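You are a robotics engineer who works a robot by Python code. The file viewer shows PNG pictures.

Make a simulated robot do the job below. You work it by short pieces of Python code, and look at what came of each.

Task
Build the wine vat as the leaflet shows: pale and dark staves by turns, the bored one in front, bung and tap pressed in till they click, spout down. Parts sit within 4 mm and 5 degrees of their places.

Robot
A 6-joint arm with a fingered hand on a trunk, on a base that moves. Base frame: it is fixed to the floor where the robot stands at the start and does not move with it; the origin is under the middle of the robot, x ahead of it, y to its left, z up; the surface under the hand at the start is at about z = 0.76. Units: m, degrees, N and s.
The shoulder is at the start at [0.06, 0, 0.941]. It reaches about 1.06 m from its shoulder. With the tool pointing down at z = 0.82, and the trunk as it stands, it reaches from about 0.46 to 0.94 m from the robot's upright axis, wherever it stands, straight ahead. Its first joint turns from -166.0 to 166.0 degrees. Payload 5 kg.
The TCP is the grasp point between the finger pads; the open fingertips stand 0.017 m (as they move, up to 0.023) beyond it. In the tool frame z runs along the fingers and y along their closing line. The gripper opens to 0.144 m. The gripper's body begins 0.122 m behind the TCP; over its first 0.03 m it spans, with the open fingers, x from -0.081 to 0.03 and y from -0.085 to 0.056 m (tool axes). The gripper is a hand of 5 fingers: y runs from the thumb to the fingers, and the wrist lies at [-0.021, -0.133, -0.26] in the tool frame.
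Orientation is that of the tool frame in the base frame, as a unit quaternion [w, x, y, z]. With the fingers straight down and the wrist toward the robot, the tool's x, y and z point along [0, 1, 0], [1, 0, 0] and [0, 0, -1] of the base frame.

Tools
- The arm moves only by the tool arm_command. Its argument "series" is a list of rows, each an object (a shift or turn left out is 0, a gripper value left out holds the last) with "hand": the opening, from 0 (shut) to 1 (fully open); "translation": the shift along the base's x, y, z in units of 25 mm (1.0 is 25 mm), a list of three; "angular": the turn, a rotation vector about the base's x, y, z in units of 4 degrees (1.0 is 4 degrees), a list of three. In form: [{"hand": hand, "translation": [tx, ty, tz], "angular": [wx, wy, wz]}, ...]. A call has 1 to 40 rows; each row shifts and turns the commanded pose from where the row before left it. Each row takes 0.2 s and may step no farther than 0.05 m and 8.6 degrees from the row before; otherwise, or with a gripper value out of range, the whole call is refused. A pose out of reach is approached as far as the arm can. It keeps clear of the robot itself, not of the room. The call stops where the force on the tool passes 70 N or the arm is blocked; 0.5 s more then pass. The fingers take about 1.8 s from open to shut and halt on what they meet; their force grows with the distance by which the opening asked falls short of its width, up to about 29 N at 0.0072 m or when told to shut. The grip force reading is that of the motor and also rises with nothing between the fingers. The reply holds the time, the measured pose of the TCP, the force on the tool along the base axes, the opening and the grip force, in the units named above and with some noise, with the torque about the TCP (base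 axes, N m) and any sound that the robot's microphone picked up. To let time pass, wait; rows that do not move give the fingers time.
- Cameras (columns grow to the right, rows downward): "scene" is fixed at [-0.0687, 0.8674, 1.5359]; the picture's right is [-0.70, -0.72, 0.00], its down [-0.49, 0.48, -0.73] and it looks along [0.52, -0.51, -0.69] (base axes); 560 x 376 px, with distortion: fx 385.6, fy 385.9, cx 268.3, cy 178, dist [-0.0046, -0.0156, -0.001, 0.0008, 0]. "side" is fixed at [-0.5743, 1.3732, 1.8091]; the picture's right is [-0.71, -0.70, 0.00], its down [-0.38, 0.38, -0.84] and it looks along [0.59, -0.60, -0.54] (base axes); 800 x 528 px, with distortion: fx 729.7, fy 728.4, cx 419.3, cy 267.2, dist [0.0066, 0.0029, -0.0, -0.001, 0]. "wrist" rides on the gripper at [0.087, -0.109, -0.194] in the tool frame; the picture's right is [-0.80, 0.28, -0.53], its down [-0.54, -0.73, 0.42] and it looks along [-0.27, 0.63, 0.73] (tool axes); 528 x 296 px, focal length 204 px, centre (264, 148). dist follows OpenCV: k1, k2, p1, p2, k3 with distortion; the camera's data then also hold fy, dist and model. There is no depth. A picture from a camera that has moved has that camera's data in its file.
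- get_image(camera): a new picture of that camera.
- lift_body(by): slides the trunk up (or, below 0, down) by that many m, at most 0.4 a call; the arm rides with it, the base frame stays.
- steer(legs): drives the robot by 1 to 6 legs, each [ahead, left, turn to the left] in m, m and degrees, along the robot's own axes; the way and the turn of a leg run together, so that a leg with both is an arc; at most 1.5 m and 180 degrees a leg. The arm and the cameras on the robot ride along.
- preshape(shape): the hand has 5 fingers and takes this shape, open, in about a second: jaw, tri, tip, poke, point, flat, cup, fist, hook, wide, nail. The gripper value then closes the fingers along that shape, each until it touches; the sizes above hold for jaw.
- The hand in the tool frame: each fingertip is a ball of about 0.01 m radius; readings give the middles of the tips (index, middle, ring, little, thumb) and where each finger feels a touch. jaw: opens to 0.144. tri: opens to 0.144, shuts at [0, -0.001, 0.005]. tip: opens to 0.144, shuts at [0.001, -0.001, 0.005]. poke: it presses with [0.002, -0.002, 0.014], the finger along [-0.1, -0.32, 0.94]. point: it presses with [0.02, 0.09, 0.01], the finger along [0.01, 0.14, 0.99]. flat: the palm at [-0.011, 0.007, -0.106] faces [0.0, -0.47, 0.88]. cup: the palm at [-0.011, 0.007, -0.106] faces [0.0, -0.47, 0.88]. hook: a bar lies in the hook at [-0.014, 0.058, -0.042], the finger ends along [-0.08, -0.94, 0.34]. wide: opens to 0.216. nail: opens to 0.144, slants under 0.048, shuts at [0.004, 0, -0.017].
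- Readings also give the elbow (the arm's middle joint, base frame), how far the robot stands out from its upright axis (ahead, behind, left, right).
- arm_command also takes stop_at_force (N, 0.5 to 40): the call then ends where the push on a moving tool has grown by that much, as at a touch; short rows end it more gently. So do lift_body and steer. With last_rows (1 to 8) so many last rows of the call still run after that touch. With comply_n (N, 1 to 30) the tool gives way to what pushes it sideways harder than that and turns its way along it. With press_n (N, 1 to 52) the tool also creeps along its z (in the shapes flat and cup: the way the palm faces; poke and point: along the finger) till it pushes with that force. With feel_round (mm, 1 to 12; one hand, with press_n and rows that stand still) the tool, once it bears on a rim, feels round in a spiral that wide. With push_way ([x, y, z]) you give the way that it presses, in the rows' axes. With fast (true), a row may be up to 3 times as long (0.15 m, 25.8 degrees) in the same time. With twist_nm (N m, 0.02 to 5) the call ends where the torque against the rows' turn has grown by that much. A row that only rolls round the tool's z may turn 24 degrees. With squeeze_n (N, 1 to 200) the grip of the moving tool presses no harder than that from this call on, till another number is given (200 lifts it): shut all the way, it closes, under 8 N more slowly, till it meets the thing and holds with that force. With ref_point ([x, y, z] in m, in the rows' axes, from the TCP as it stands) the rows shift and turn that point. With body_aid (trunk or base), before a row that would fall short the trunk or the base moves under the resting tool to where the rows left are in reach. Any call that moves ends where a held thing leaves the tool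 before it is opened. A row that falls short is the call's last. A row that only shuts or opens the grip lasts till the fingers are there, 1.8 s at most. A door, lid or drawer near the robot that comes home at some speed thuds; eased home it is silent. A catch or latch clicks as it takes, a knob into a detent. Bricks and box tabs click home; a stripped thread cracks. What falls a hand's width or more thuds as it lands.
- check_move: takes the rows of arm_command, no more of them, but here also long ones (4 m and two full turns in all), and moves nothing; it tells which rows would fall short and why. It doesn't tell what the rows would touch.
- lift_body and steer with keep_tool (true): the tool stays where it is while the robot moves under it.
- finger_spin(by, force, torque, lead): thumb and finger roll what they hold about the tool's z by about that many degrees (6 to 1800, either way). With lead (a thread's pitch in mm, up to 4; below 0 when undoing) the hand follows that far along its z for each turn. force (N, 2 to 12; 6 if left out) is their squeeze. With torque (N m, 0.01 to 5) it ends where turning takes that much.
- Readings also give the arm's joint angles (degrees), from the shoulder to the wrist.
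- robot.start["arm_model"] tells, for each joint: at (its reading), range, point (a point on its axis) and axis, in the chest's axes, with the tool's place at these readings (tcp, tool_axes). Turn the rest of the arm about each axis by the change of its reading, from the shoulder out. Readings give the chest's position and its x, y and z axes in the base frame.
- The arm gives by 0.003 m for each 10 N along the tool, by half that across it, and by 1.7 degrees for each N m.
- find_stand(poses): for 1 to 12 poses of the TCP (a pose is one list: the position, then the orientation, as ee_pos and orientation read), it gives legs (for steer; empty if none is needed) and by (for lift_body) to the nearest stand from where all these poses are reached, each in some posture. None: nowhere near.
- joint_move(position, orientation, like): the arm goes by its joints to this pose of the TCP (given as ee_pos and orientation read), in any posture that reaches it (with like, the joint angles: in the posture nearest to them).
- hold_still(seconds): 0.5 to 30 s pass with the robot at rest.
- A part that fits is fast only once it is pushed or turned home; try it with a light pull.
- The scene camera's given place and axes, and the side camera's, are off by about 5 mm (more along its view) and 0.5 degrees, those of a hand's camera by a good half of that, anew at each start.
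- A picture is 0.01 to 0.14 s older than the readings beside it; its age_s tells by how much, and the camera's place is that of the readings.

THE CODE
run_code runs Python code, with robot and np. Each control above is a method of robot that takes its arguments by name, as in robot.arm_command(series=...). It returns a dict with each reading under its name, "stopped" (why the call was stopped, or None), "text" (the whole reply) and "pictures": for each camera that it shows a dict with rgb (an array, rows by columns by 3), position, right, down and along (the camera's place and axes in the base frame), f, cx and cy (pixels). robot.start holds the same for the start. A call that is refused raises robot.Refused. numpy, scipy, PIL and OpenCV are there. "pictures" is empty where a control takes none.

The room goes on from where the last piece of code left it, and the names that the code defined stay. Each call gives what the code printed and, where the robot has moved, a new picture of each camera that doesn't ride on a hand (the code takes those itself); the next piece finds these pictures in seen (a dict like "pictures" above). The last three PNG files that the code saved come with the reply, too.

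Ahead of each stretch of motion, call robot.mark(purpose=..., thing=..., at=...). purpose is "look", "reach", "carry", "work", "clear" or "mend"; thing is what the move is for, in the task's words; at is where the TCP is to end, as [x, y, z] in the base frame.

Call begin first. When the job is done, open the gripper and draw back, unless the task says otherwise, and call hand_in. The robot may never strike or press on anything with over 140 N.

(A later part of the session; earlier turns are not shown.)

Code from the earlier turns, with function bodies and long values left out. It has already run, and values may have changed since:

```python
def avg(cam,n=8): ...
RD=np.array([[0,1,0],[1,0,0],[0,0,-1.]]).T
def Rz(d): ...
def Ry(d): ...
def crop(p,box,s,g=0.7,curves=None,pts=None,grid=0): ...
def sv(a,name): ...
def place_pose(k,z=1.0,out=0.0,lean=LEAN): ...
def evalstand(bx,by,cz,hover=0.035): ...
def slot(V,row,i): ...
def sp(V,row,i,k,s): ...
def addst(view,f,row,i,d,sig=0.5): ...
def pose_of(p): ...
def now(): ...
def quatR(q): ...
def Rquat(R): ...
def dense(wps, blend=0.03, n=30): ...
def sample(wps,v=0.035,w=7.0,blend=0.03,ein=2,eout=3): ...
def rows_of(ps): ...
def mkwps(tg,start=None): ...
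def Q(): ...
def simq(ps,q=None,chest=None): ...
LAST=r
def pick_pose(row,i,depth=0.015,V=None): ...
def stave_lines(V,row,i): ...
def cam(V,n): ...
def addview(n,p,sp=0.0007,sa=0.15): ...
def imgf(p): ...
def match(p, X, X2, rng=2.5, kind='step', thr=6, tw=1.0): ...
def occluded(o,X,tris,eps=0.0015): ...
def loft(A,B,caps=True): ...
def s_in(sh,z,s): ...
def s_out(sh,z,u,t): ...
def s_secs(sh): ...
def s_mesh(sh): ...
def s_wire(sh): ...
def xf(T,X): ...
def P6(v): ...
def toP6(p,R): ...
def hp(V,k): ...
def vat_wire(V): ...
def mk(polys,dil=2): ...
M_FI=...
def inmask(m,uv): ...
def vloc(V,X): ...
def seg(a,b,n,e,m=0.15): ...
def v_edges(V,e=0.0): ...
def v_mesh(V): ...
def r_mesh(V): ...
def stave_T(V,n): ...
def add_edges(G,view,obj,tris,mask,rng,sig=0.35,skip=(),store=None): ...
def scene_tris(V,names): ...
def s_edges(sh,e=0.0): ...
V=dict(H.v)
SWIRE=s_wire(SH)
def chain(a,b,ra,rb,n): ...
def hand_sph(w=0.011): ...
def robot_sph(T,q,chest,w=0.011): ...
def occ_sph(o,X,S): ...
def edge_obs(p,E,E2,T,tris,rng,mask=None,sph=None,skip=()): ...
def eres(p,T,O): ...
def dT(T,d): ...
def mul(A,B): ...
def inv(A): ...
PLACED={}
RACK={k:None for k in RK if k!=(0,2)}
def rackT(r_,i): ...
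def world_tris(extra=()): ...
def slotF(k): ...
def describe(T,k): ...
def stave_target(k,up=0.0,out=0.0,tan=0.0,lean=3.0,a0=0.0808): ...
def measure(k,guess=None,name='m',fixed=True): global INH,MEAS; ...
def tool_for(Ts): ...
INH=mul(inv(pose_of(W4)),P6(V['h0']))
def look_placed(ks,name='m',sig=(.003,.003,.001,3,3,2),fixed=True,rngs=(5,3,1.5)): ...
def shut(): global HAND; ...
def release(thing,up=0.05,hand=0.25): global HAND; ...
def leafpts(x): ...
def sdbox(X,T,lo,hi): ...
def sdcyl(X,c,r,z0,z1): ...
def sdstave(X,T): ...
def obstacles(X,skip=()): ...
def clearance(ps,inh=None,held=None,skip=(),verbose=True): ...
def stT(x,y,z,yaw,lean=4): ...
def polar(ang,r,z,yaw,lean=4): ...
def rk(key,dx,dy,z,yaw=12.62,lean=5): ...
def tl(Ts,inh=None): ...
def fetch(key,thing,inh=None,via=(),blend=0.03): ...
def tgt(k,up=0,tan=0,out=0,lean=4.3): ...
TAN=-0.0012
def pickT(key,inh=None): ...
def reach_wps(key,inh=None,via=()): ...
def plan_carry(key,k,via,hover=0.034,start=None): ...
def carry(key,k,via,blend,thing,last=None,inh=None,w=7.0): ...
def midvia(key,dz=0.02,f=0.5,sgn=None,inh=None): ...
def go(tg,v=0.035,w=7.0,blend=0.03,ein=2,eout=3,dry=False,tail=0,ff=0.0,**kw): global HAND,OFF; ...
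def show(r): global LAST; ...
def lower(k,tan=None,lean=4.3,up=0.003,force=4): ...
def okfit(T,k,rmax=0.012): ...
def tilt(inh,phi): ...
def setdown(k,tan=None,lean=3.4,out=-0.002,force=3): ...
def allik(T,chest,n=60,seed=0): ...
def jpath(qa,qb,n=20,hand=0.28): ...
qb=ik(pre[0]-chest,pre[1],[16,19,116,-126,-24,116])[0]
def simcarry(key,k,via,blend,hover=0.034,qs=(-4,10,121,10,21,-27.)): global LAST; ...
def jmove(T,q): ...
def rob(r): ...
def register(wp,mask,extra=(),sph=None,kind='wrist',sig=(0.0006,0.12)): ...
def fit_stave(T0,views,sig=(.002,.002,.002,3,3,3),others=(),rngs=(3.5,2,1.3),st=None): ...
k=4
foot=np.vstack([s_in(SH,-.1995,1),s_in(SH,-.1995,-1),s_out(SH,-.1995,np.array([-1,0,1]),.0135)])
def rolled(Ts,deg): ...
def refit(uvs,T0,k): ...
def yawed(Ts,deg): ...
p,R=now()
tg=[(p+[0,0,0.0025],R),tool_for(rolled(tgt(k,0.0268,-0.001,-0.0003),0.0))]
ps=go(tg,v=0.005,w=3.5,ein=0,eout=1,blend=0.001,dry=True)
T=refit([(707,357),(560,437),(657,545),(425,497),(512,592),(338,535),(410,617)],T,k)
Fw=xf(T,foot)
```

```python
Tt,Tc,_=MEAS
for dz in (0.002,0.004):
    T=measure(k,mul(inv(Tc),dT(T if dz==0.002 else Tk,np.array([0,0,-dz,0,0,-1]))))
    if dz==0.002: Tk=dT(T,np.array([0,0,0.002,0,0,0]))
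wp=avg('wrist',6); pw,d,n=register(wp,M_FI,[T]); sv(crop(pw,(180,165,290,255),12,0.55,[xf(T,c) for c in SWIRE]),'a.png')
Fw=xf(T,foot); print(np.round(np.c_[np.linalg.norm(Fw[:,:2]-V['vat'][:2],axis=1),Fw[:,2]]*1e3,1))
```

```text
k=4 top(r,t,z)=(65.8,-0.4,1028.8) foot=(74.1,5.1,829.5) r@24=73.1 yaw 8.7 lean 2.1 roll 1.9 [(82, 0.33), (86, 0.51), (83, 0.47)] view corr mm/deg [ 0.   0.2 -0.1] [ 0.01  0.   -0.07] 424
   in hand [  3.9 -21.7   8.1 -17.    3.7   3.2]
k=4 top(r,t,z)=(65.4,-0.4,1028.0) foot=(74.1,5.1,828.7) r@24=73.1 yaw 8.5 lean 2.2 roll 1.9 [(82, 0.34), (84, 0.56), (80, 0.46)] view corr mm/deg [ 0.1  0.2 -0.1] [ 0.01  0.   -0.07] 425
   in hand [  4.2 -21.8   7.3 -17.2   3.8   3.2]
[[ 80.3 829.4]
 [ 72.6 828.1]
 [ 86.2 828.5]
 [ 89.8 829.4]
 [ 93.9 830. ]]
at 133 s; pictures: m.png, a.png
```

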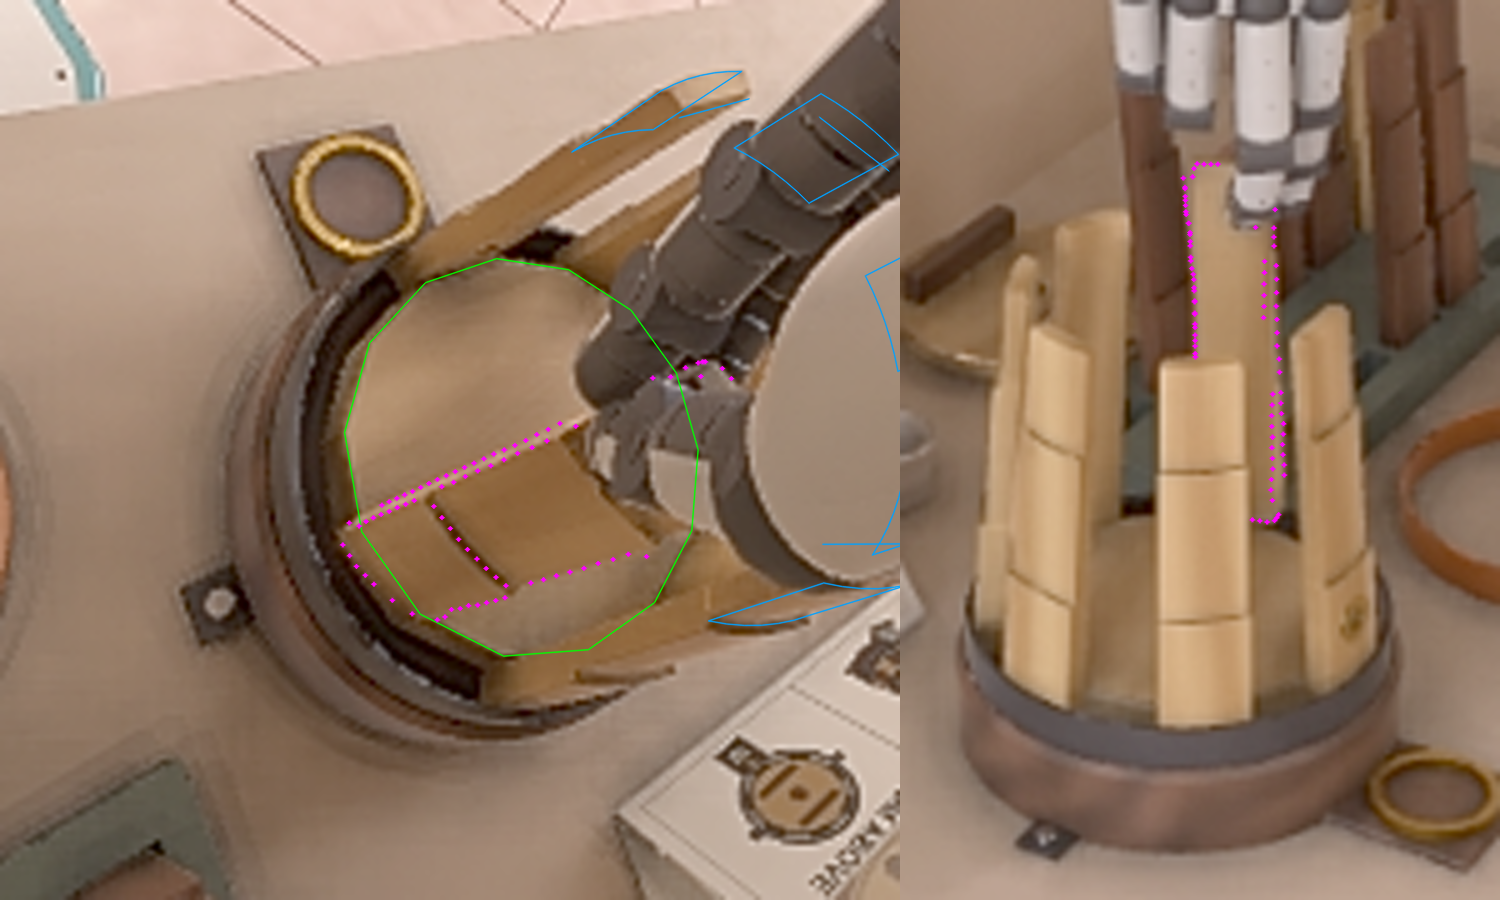

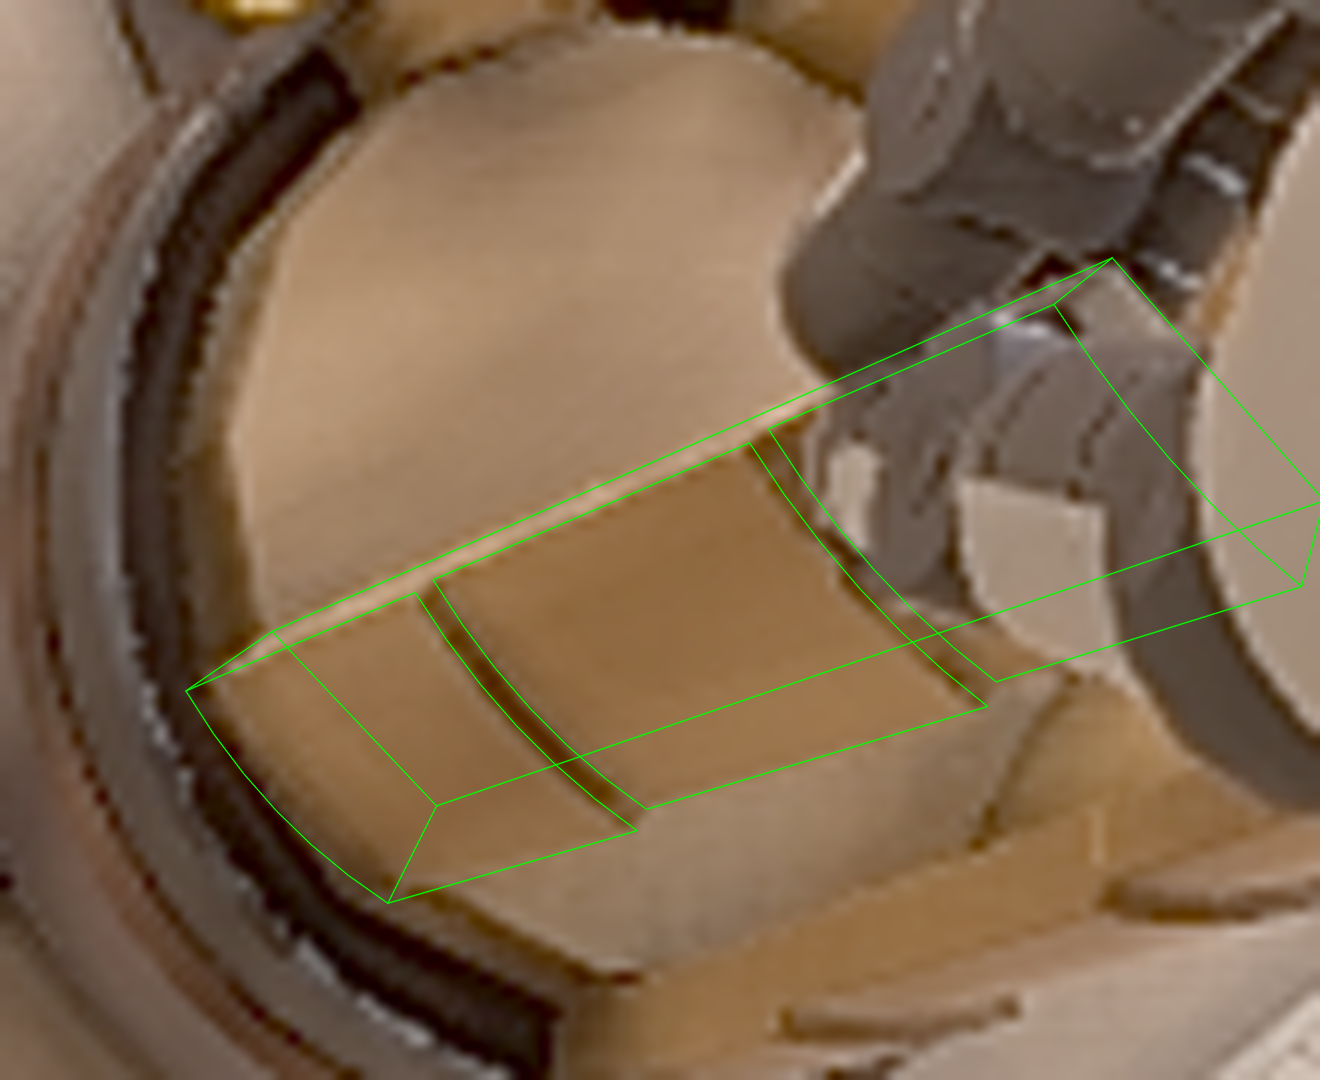

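```python
tg=[tool_for(rolled(tgt(k,0.026,-0.001,-0.0003),1.0)),tool_for(rolled(tgt(k,0.006,-0.001),0.5))]
go(tg,v=0.005,w=3,ein=0,eout=0,blend=0.001,stop_at_force=3)
T=measure(k); print(LAST['fingertips'])
```

```text
t=134.6  ee_pos=[0.4574, 0.2712, 1.0] contact=[0.1, 0.5, -0.8] ft_torq=[0.0, 0.02, 0.01] gripper=0.0 finger_=9.4 joint a=[-20.6, 21.8, 0.0, 104.0, -119.8, -84.5, 74.1]
   touch: [-, [-0.01, 0.0041, 0.0055], -, -, [-0.0039, -0.0056, 0.0049]]
   off target mm [ 1.6  1.3 -0.7] deg [ 0.02 -0.15 -0.14]
k=4 top(r,t,z)=(69.5,-3.1,1010.2) foot=(83.6,-2.8,811.2) r@24=82.0 yaw -1.3 lean 4.1 roll 0.0 [(79, 0.51), (71, 0.4), (64, 0.29)] view corr mm/deg [-0.3  0.  -0. ] [-0.06  0.09 -0.11] 450
   in hand [  2.3 -20.5   9.7 -18.3   3.6   2.7]
[[0.0113, -0.0018, 0.0041], [-0.0124, 0.0104, 0.0071], [-0.035, -0.0062, -0.0943], [-0.0523, -0.008, -0.1009], [0.0005, -0.0128, 0.0036]]
at 135 s; pictures: scene, side, m.png
```

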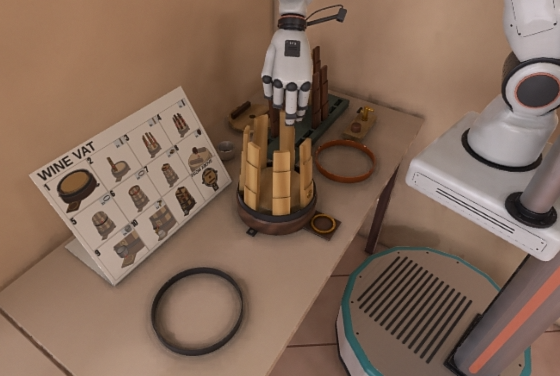

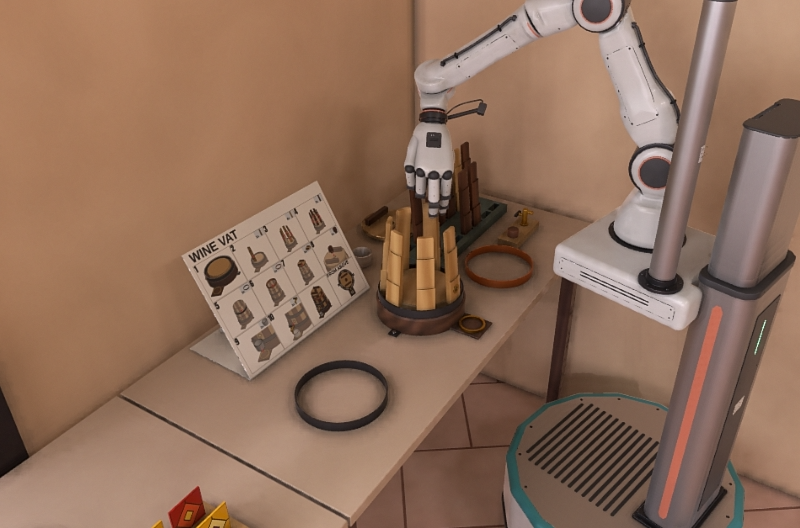

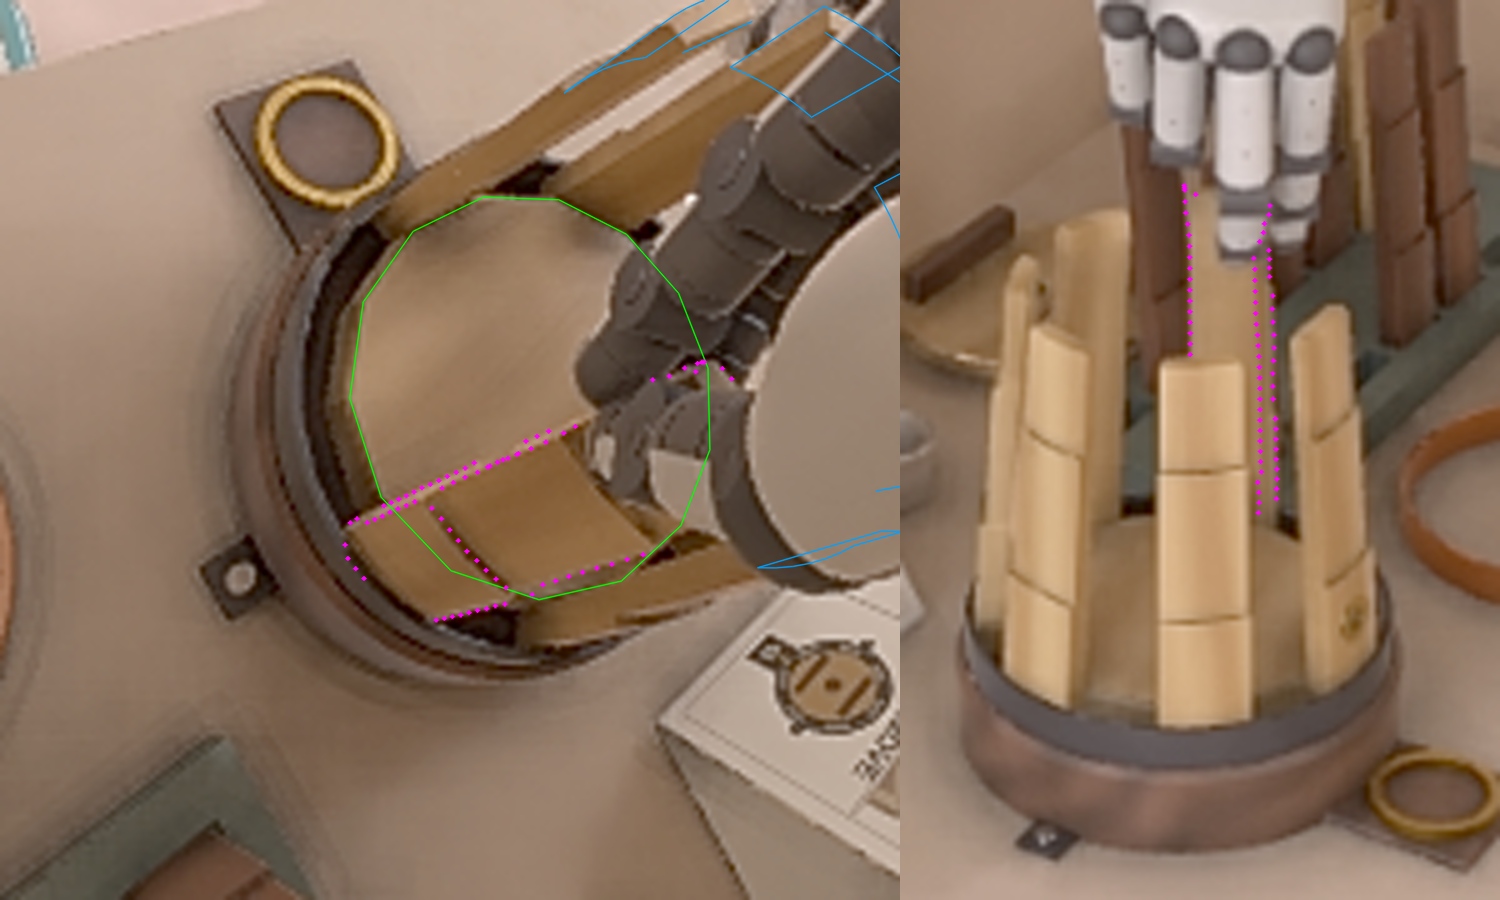

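```python
robot.mark(purpose='carry',thing='pale stave',at=[float(x) for x in tool_for(tgt(k,0,TAN))[0]])
T=setdown(k,tan=-0.001,lean=3.2,out=-0.0027)
release('pale stave'); PLACED[k]=T; look_placed([k])
```

```text
t=136.1 STOP:stopped in row 4: the force on the tool changed by as much as was aske ee_pos=[0.4561, 0.2715, 0.992] contact=[0.7, -0.5, -0.5] ft_torq=[0.0, -0.01, 0.03] gripper=0.0 finger_=10.3 joint a=[-20.2, 22.8, 0.0, 104.1, -119.2, -85.1, 72.1]
   touch: [-, [-0.0108, 0.0031, 0.0046], -, -, [-0.0035, -0.0055, 0.0051]]
   off target mm [-0.7 -1.3  4.9] deg [-0.01  0.12  0.22]
k=4 top(r,t,z)=(70.0,-1.0,1004.6) foot=(83.6,-2.6,805.6) r@24=82.0 yaw -1.7 lean 3.9 roll -0.6 [(73, 0.55), (66, 0.27), (60, 0.21)] view corr mm/deg [0.1 0.3 0.2] [ 0.   -0.02 -0.09] 433
   in hand [  1.8 -20.5  10.3 -20.1   4.4   2.1]
t=138.7  ee_pos=[0.4528, 0.2677, 1.0437] contact=[-0.4, -0.3, -0.5] ft_torq=[-0.01, 0.01, 0.03] gripper=0.0341 finger_=0.1 joint a=[-20.0, 18.3, 0.0, 102.6, -117.7, -91.3, 77.9]
k=4 top(r,t,z)=(73.5,-2.5,1005.0) foot=(82.5,-2.0,805.7) r@24=81.4 yaw -0.9 lean 2.6 roll 0.1 [(86, 0.62), (82, 0.27), (80, 0.36)]
at 139 s; pictures: scene, side, m.png
```

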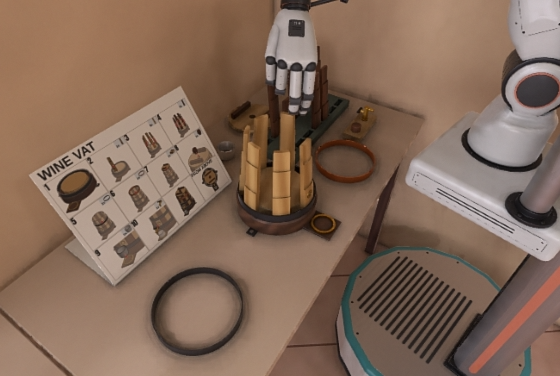

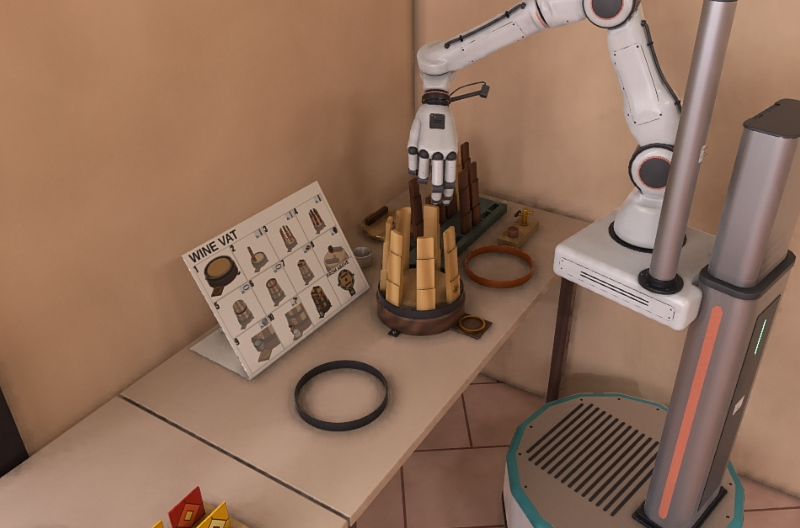

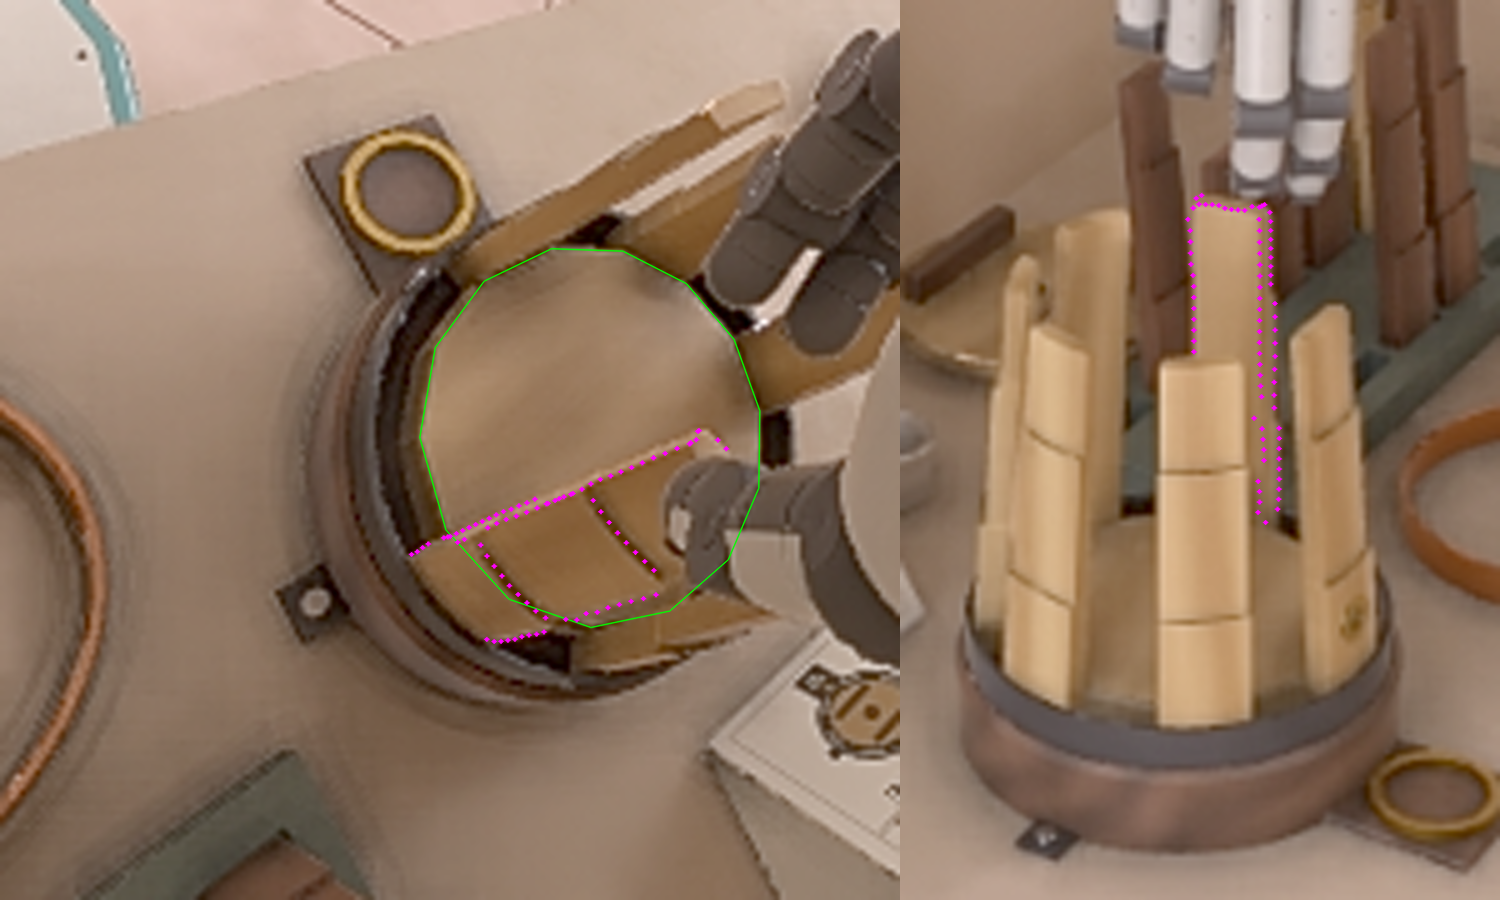

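```python
def rackT(r_,i):
    Rr=Rz(12.62); return np.array([0.5704,0.1847,0.9647])+Rr@np.array([r_*0.0853,0.0022-i*0.05605,0]),Rr@Ry(5.05)
INHP=(RD.T@np.array([0.0055,0.001,0.0145]),RD.T@Rz(0)@Ry(1.5))
INH0=(RD.T@np.array([0.0056,0.001,0.0143]),RD.T@Rz(0)@Ry(2.5))
key=(1,5);k=2
robot.mark(purpose='reach',thing='pale stave',at=[float(x) for x in pickT(key)[0]])
r=robot.preshape(shape='tip'); HAND=1.0; show(r); print(r['fingertips'])
v0=midvia(key,0.012,0.4,sgn=1)
ps=go(reach_wps(key,via=v0),dry=True,blend=0.04); clearance(ps)
via=[rk(key,-0.05,-0.002,1.04,14),rk(key,-0.155,0.0,1.05,25),polar(-113,0.13,1.052,62)]; bl=[0.015,0.03,0.04,0.03]
simcarry(key,k,via,bl,qs=qb)
```

```text
t=139.6  ee_pos=[0.4528, 0.2677, 1.0434] contact=[0.4, 0.1, 1.0] ft_torq=[-0.03, 0.04, -0.03] gripper=0.1307 finger_=0.0 joint a=[-20.0, 18.4, 0.0, 102.5, -117.7, -91.4, 78.0]
[[0.0012, 0.0804, 0.0041], [-0.0119, -0.0052, -0.0639], [-0.0348, -0.0099, -0.0789], [-0.0507, -0.0125, -0.0872], [0.0009, -0.0816, 0.0028]]
n=22 err=0.0000 minsv=0.057 margin=21 maxstep=7 end=[  12.   30.  100. -138.  -28.  133.]
p0:24 p0:28 p0:41 p4:28 p4:26 p4:41 p4:65 r00:71 r00:71 r00:73 r03:76 r03:69 r03:66 r03:65 r13:61 r14:59 r14:57 r14:57 r14:52 r15:27 r15:10 r15:9 r15:8
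n=21 err=0.0000 minsv=0.057 margin=6 maxstep=8 end=[ -27.   -5.  134. -126.  -34.  115.]
r16:14/rack:-16 r16:14/rack:-9 r16:15/rack:7 r16:26/r16:15 r16:43/r04:29 r04:56/r04:16 r04:54/r04:22 r04:65/r04:49 r04:76/r04:67 r04:80/r04:69 r03:87/r04:77 r03:93/r03:84 r03:104/table:92 r03:123/table:92 r00:120/table:92 p4:97/table:93 p4:79/vat:82 p4:65/vat:61 p4:50/vat:37 p4:33/vat:18 p0:25/vat:13 p0:22/vat:11
at 140 s; pictures: scene, side
```

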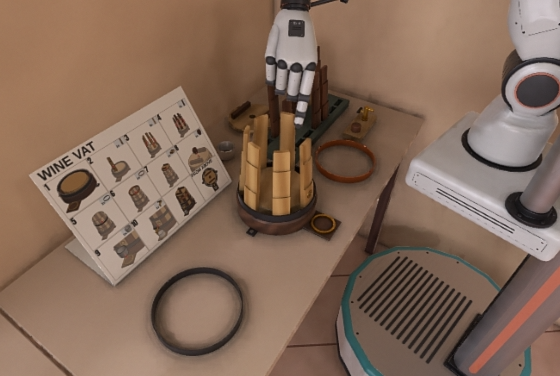

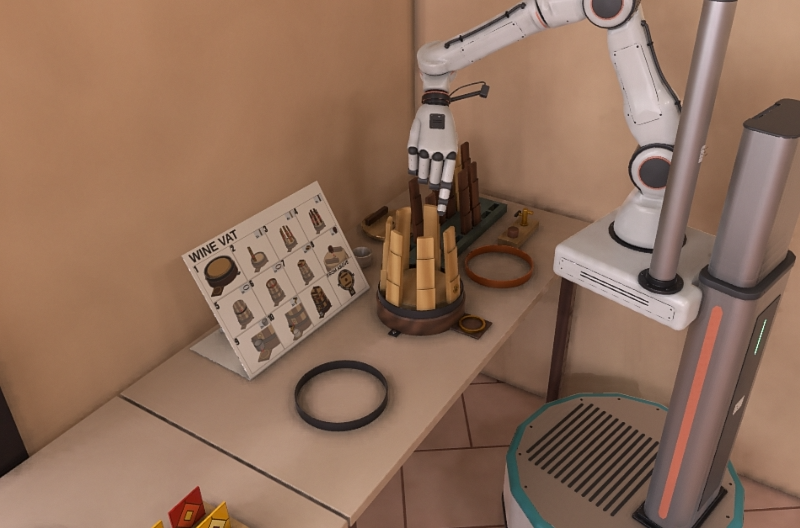

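```python
def shut(sq=12):
    global HAND
    r=robot.arm_command(series=[{'hand':0.0}],squeeze_n=sq); HAND=0.0; show(r); return r
def fetch(key,thing,inh=None,via=(),blend=0.03):
    T=pickT(key,inh)
    robot.mark(purpose='reach',thing=thing,at=[float(x) for x in T[0]])
    r=go(reach_wps(key,inh,via),blend=blend)
    if r['stopped']: raise RuntimeError('stopped')
    r=shut()
    if not (0.003<r['gripper_width']<0.014 and r['finger_force']>6): raise RuntimeError('no grip')
    RACK.pop(key)
via=[rk(key,-0.05,-0.004,1.04,13),rk(key,-0.145,-0.012,1.05,20),polar(-100,0.135,1.052,62)]; bl=[0.015,0.03,0.04,0.03]
simcarry(key,k,via,bl,qs=qb)
fetch(key,'pale stave',via=v0,blend=0.04)
T=carry(key,k,via,bl,'pale stave'); print(LAST['fingertips'])
```

```text
n=21 err=0.0000 minsv=0.057 margin=9 maxstep=7 end=[ -27.   -5.  134. -126.  -34.  115.]
r16:14/rack:-16 r16:14/rack:-9 r16:15/rack:7 r16:25/r16:15 r16:41/r16:28 r04:58/r04:19 r04:58/r04:27 r04:65/r04:47 r04:72/r04:59 r04:74/r04:60 r04:79/r04:66 r03:84/r03:73 r03:92/r03:79 r03:109/rack:92 r00:109/table:92 p4:97/table:93 p4:74/vat:80 p4:58/vat:56 p4:36/vat:31 p4:24/vat:16 p4:21/vat:13 p0:22/vat:11
t=145.7  ee_pos=[0.7114, -0.0705, 0.95] contact=[0.6, 0.2, 0.8] ft_torq=[-0.01, -0.02, 0.0] gripper=0.0374 finger_=0.1 joint a=[12.1, 29.8, 0.0, 99.3, -138.1, -27.6, 133.5]
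   off target mm [ 3.7  1.7 -0.5] deg [0.08 0.03 0.13]
t=147.4  ee_pos=[0.7113, -0.0707, 0.9498] contact=[-0.4, -0.5, -0.7] ft_torq=[-0.02, 0.0, 0.01] gripper=0.0066 finger_=11.7 joint a=[12.2, 29.8, 0.0, 99.3, -138.0, -27.6, 133.4]
   mean force: [0.09, 0.03, 0.06] | touch: [[0.0016, 0.0045, 0.0053], -, -, -, [0.0009, -0.0057, 0.0042]]
t=152.8  ee_pos=[0.4066, 0.2805, 1.0232] contact=[0.5, -1.1, -1.1] ft_torq=[0.02, 0.0, 0.02] gripper=0.0052 finger_=12.0 joint a=[-27.1, -5.8, 0.0, 134.6, -126.5, -33.8, 116.1]
   touch: [[0.0012, 0.005, 0.0053], -, -, -, [0.0002, -0.0057, 0.0036]]
   off target mm [-1.7 -0.2  0.9] deg [-0.22 -0.29 -0.38]
k=2 top(r,t,z)=(67.1,-0.4,1037.8) foot=(84.6,-2.0,839.1) r@24=82.5 yaw 0.8 lean 5.0 roll -0.4 [(95, 0.32), (57, 0.27), (60, 0.31)] view corr mm/deg [ 0.3  0.3 -0.2] [-0.05  0.11  0.09] 640
   in hand [ 7.2  0.2 14.4  1.1  3.1 -0.1]
[[0.0008, 0.0124, 0.0068], [-0.0121, -0.0028, -0.0826], [-0.0361, -0.0063, -0.0933], [-0.0522, -0.0083, -0.1004], [0.0003, -0.0142, 0.0032]]
at 153 s; pictures: scene, side, m.png
```

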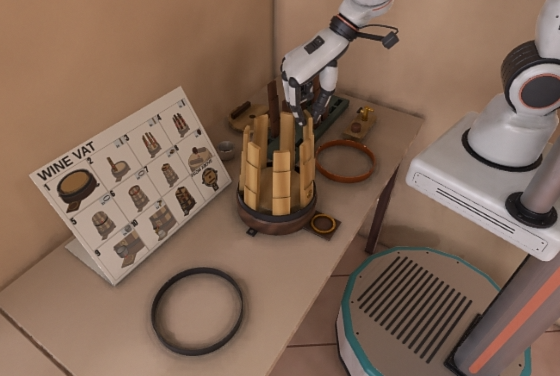

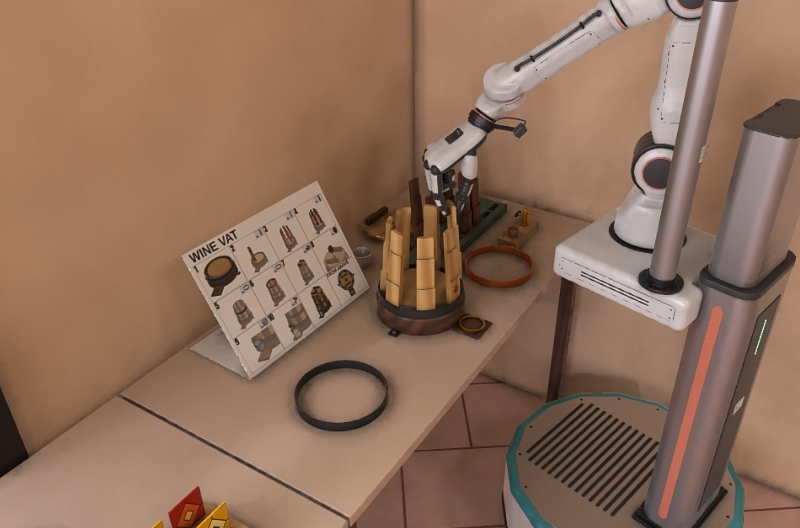

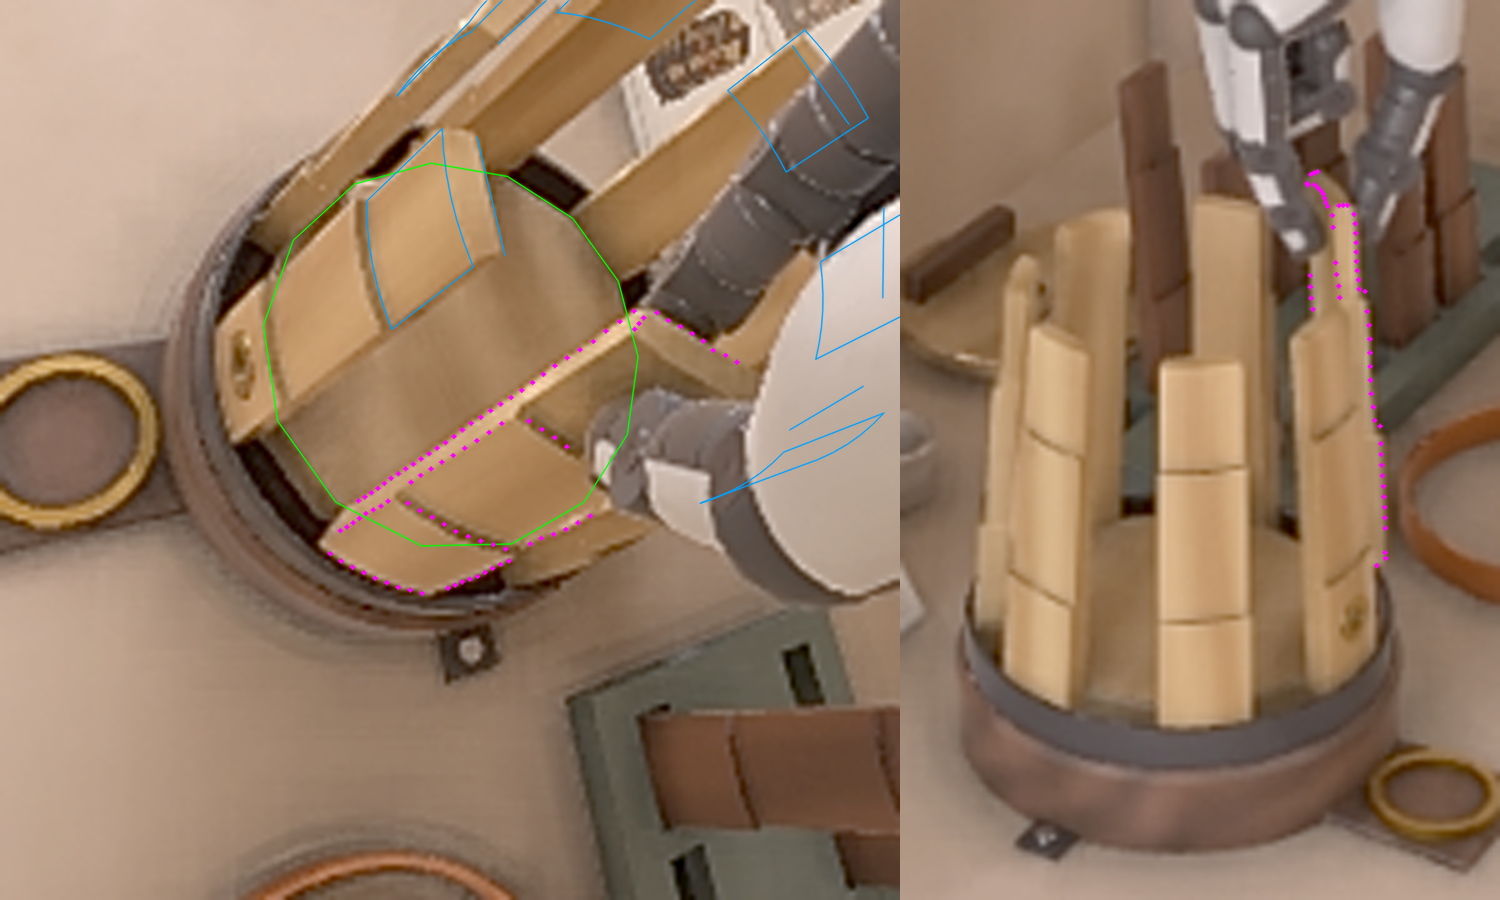

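```python
INH0=(RD.T@np.array([0.0066,0.0006,0.0143]),RD.T@Rz(0.8)@Ry(3.0))
T=lower(k,tan=-0.0018,lean=2.8)
```

```text
t=154.7  ee_pos=[0.4035, 0.2758, 0.9923] contact=[0.1, 0.1, -0.6] ft_torq=[-0.02, 0.04, 0.04] gripper=0.004 finger_=11.7 joint a=[-25.6, -3.7, 0.0, 138.8, -112.8, -29.5, 99.1]
   touch: [[0.0013, 0.0055, 0.0058], -, -, -, [0.0002, -0.0066, 0.0051]]
   off target mm [-2.4  1.3  0.6] deg [ 0.03 -0.06  0.14]
k=2 top(r,t,z)=(73.4,0.6,1006.3) foot=(82.4,-0.3,807.0) r@24=81.3 yaw -1.0 lean 2.6 roll -0.3 [(91, 0.3), (48, 0.33), (47, 0.24)] view corr mm/deg [ 0.4  0.7 -0. ] [0.04 0.03 0.07] 624
   in hand [ 7.1  0.7 14.2  0.   2.9 -0.3]
at 155 s; pictures: scene, side, m.png
```

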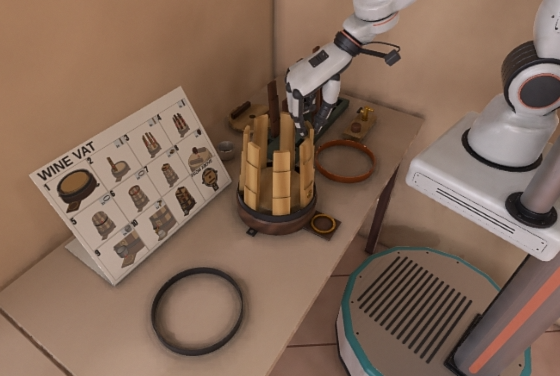

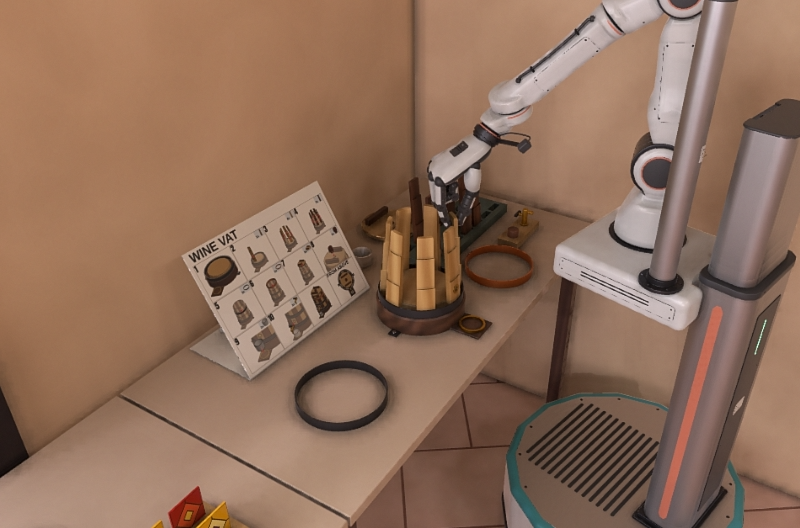

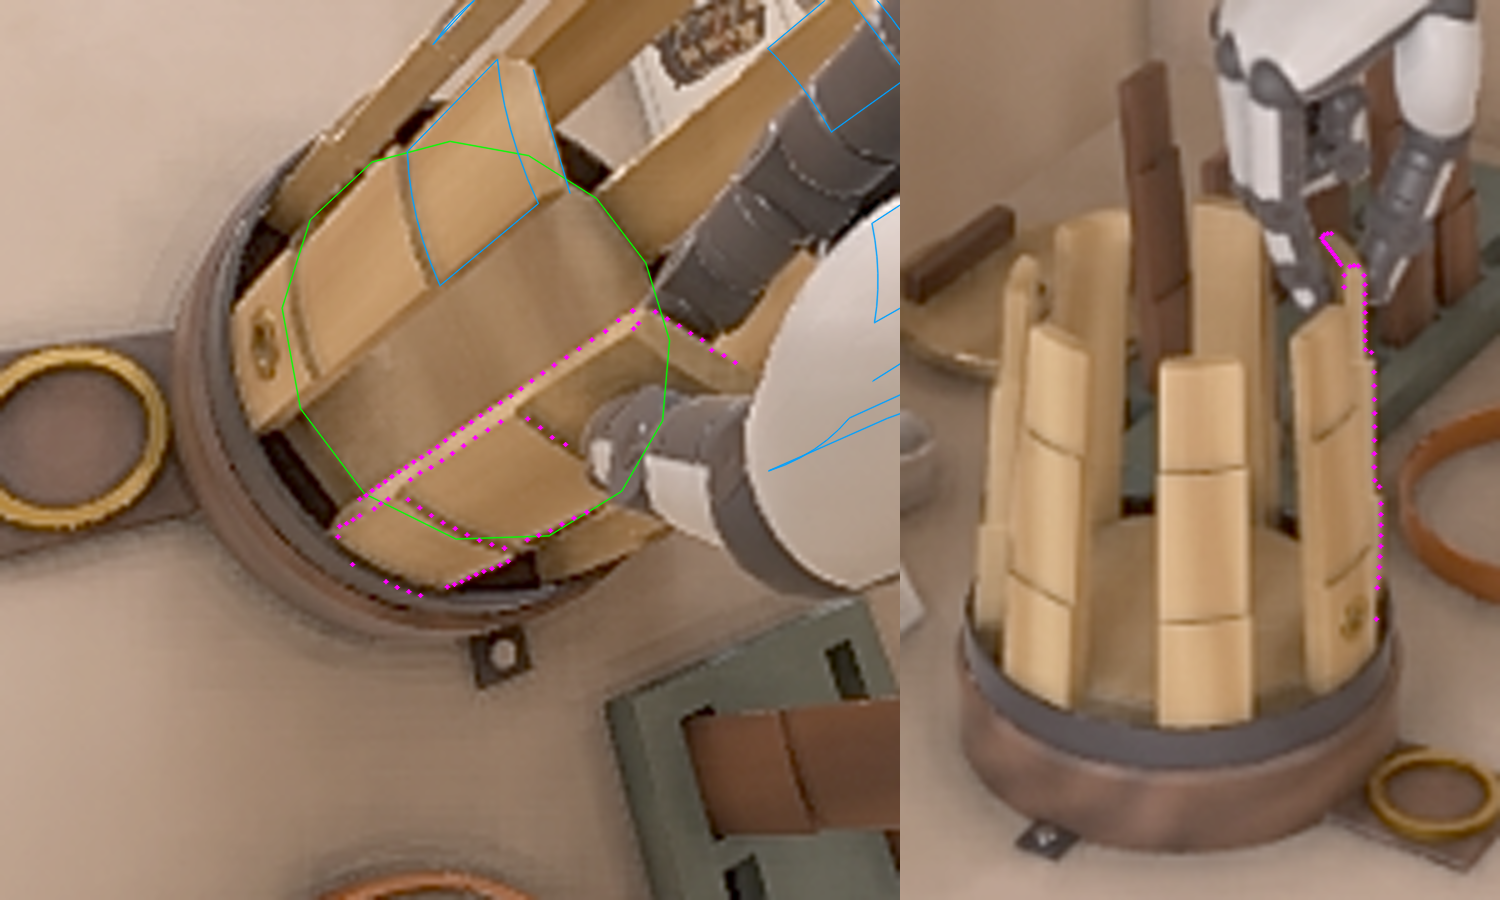

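```python
T=setdown(k,tan=-0.0016,lean=2.5,out=-0.0006)
release('pale stave'); PLACED[k]=T
look_placed([2,0,-2,-4,-6,6,4],sig=(.002,.002,.001,2,2,1),rngs=(2.5,1.5))
```

```text
t=155.9 STOP:stopped in row 4: the force on the tool changed by as much as was aske ee_pos=[0.4054, 0.2749, 0.9886] contact=[-0.6, 0.0, -1.5] ft_torq=[-0.01, 0.0, 0.01] gripper=0.004 finger_=11.3 joint a=[-24.8, -2.7, 0.0, 138.3, -111.6, -30.9, 97.5]
   touch: [[0.0007, 0.0056, 0.0065], -, -, -, [0.0014, -0.0062, 0.004]]
   off target mm [ 1.6 -0.5  4.8] deg [ 0.04 -0.06 -0.13]
k=2 top(r,t,z)=(73.6,-1.7,1003.9) foot=(82.0,-2.0,804.6) r@24=81.0 yaw -0.5 lean 2.4 roll -0.1 [(87, 0.3), (45, 0.38), (48, 0.3)] view corr mm/deg [-0.1  0.6 -0.3] [-0.01  0.24  0.04] 614
   in hand [ 7.   0.9 14.6 -0.4  2.8 -0.6]
t=158.3  ee_pos=[0.4053, 0.2729, 1.0393] contact=[0.0, 0.9, -1.2] ft_torq=[-0.02, 0.0, 0.01] gripper=0.0366 finger_=0.0 joint a=[-24.5, -8.7, 0.0, 135.7, -122.3, -36.8, 112.9]
k=2 top(r,t,z)=(72.6,-0.9,1003.1) foot=(82.1,-1.4,803.8) r@24=81.0 yaw -0.7 lean 2.7 roll -0.2 [(97, 0.34), (51, 0.47), (51, 0.44)]
k=0 top(r,t,z)=(67.7,0.3,1003.0) foot=(82.8,-0.8,804.1) r@24=81.0 yaw 0.2 lean 4.3 roll -0.3 [(108, 0.25), (108, 0.28), (108, 0.42)]
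k=-2 top(r,t,z)=(67.9,0.5,1002.9) foot=(83.0,0.2,804.0) r@24=81.2 yaw 1.6 lean 4.3 roll 0.0 [(115, 0.57), (86, 0.33), (85, 0.2)]
k=-4 top(r,t,z)=(68.4,-1.3,1003.6) foot=(83.0,-0.9,804.6) r@24=81.2 yaw -1.0 lean 4.2 roll 0.0 [(88, 0.39), (106, 0.19), (111, 0.17)]
k=-6 top(r,t,z)=(67.4,-1.5,1004.0) foot=(82.3,-0.3,805.1) r@24=80.5 yaw -0.9 lean 4.3 roll 0.3 [(29, 0.39), (84, 0.58), (82, 0.41)]
k=6 top(r,t,z)=(68.1,-0.6,1005.6) foot=(81.7,-2.3,806.6) r@24=80.1 yaw -0.1 lean 3.9 roll -0.5 [(26, 0.29), (62, 0.47), (60, 0.5)]
k=4 top(r,t,z)=(73.9,-2.6,1005.7) foot=(82.9,-2.1,806.4) r@24=81.8 yaw -1.4 lean 2.6 roll 0.1 [(25, 0.33), (82, 0.51), (78, 0.35)]
at 158 s; pictures: scene, side, m.png
```

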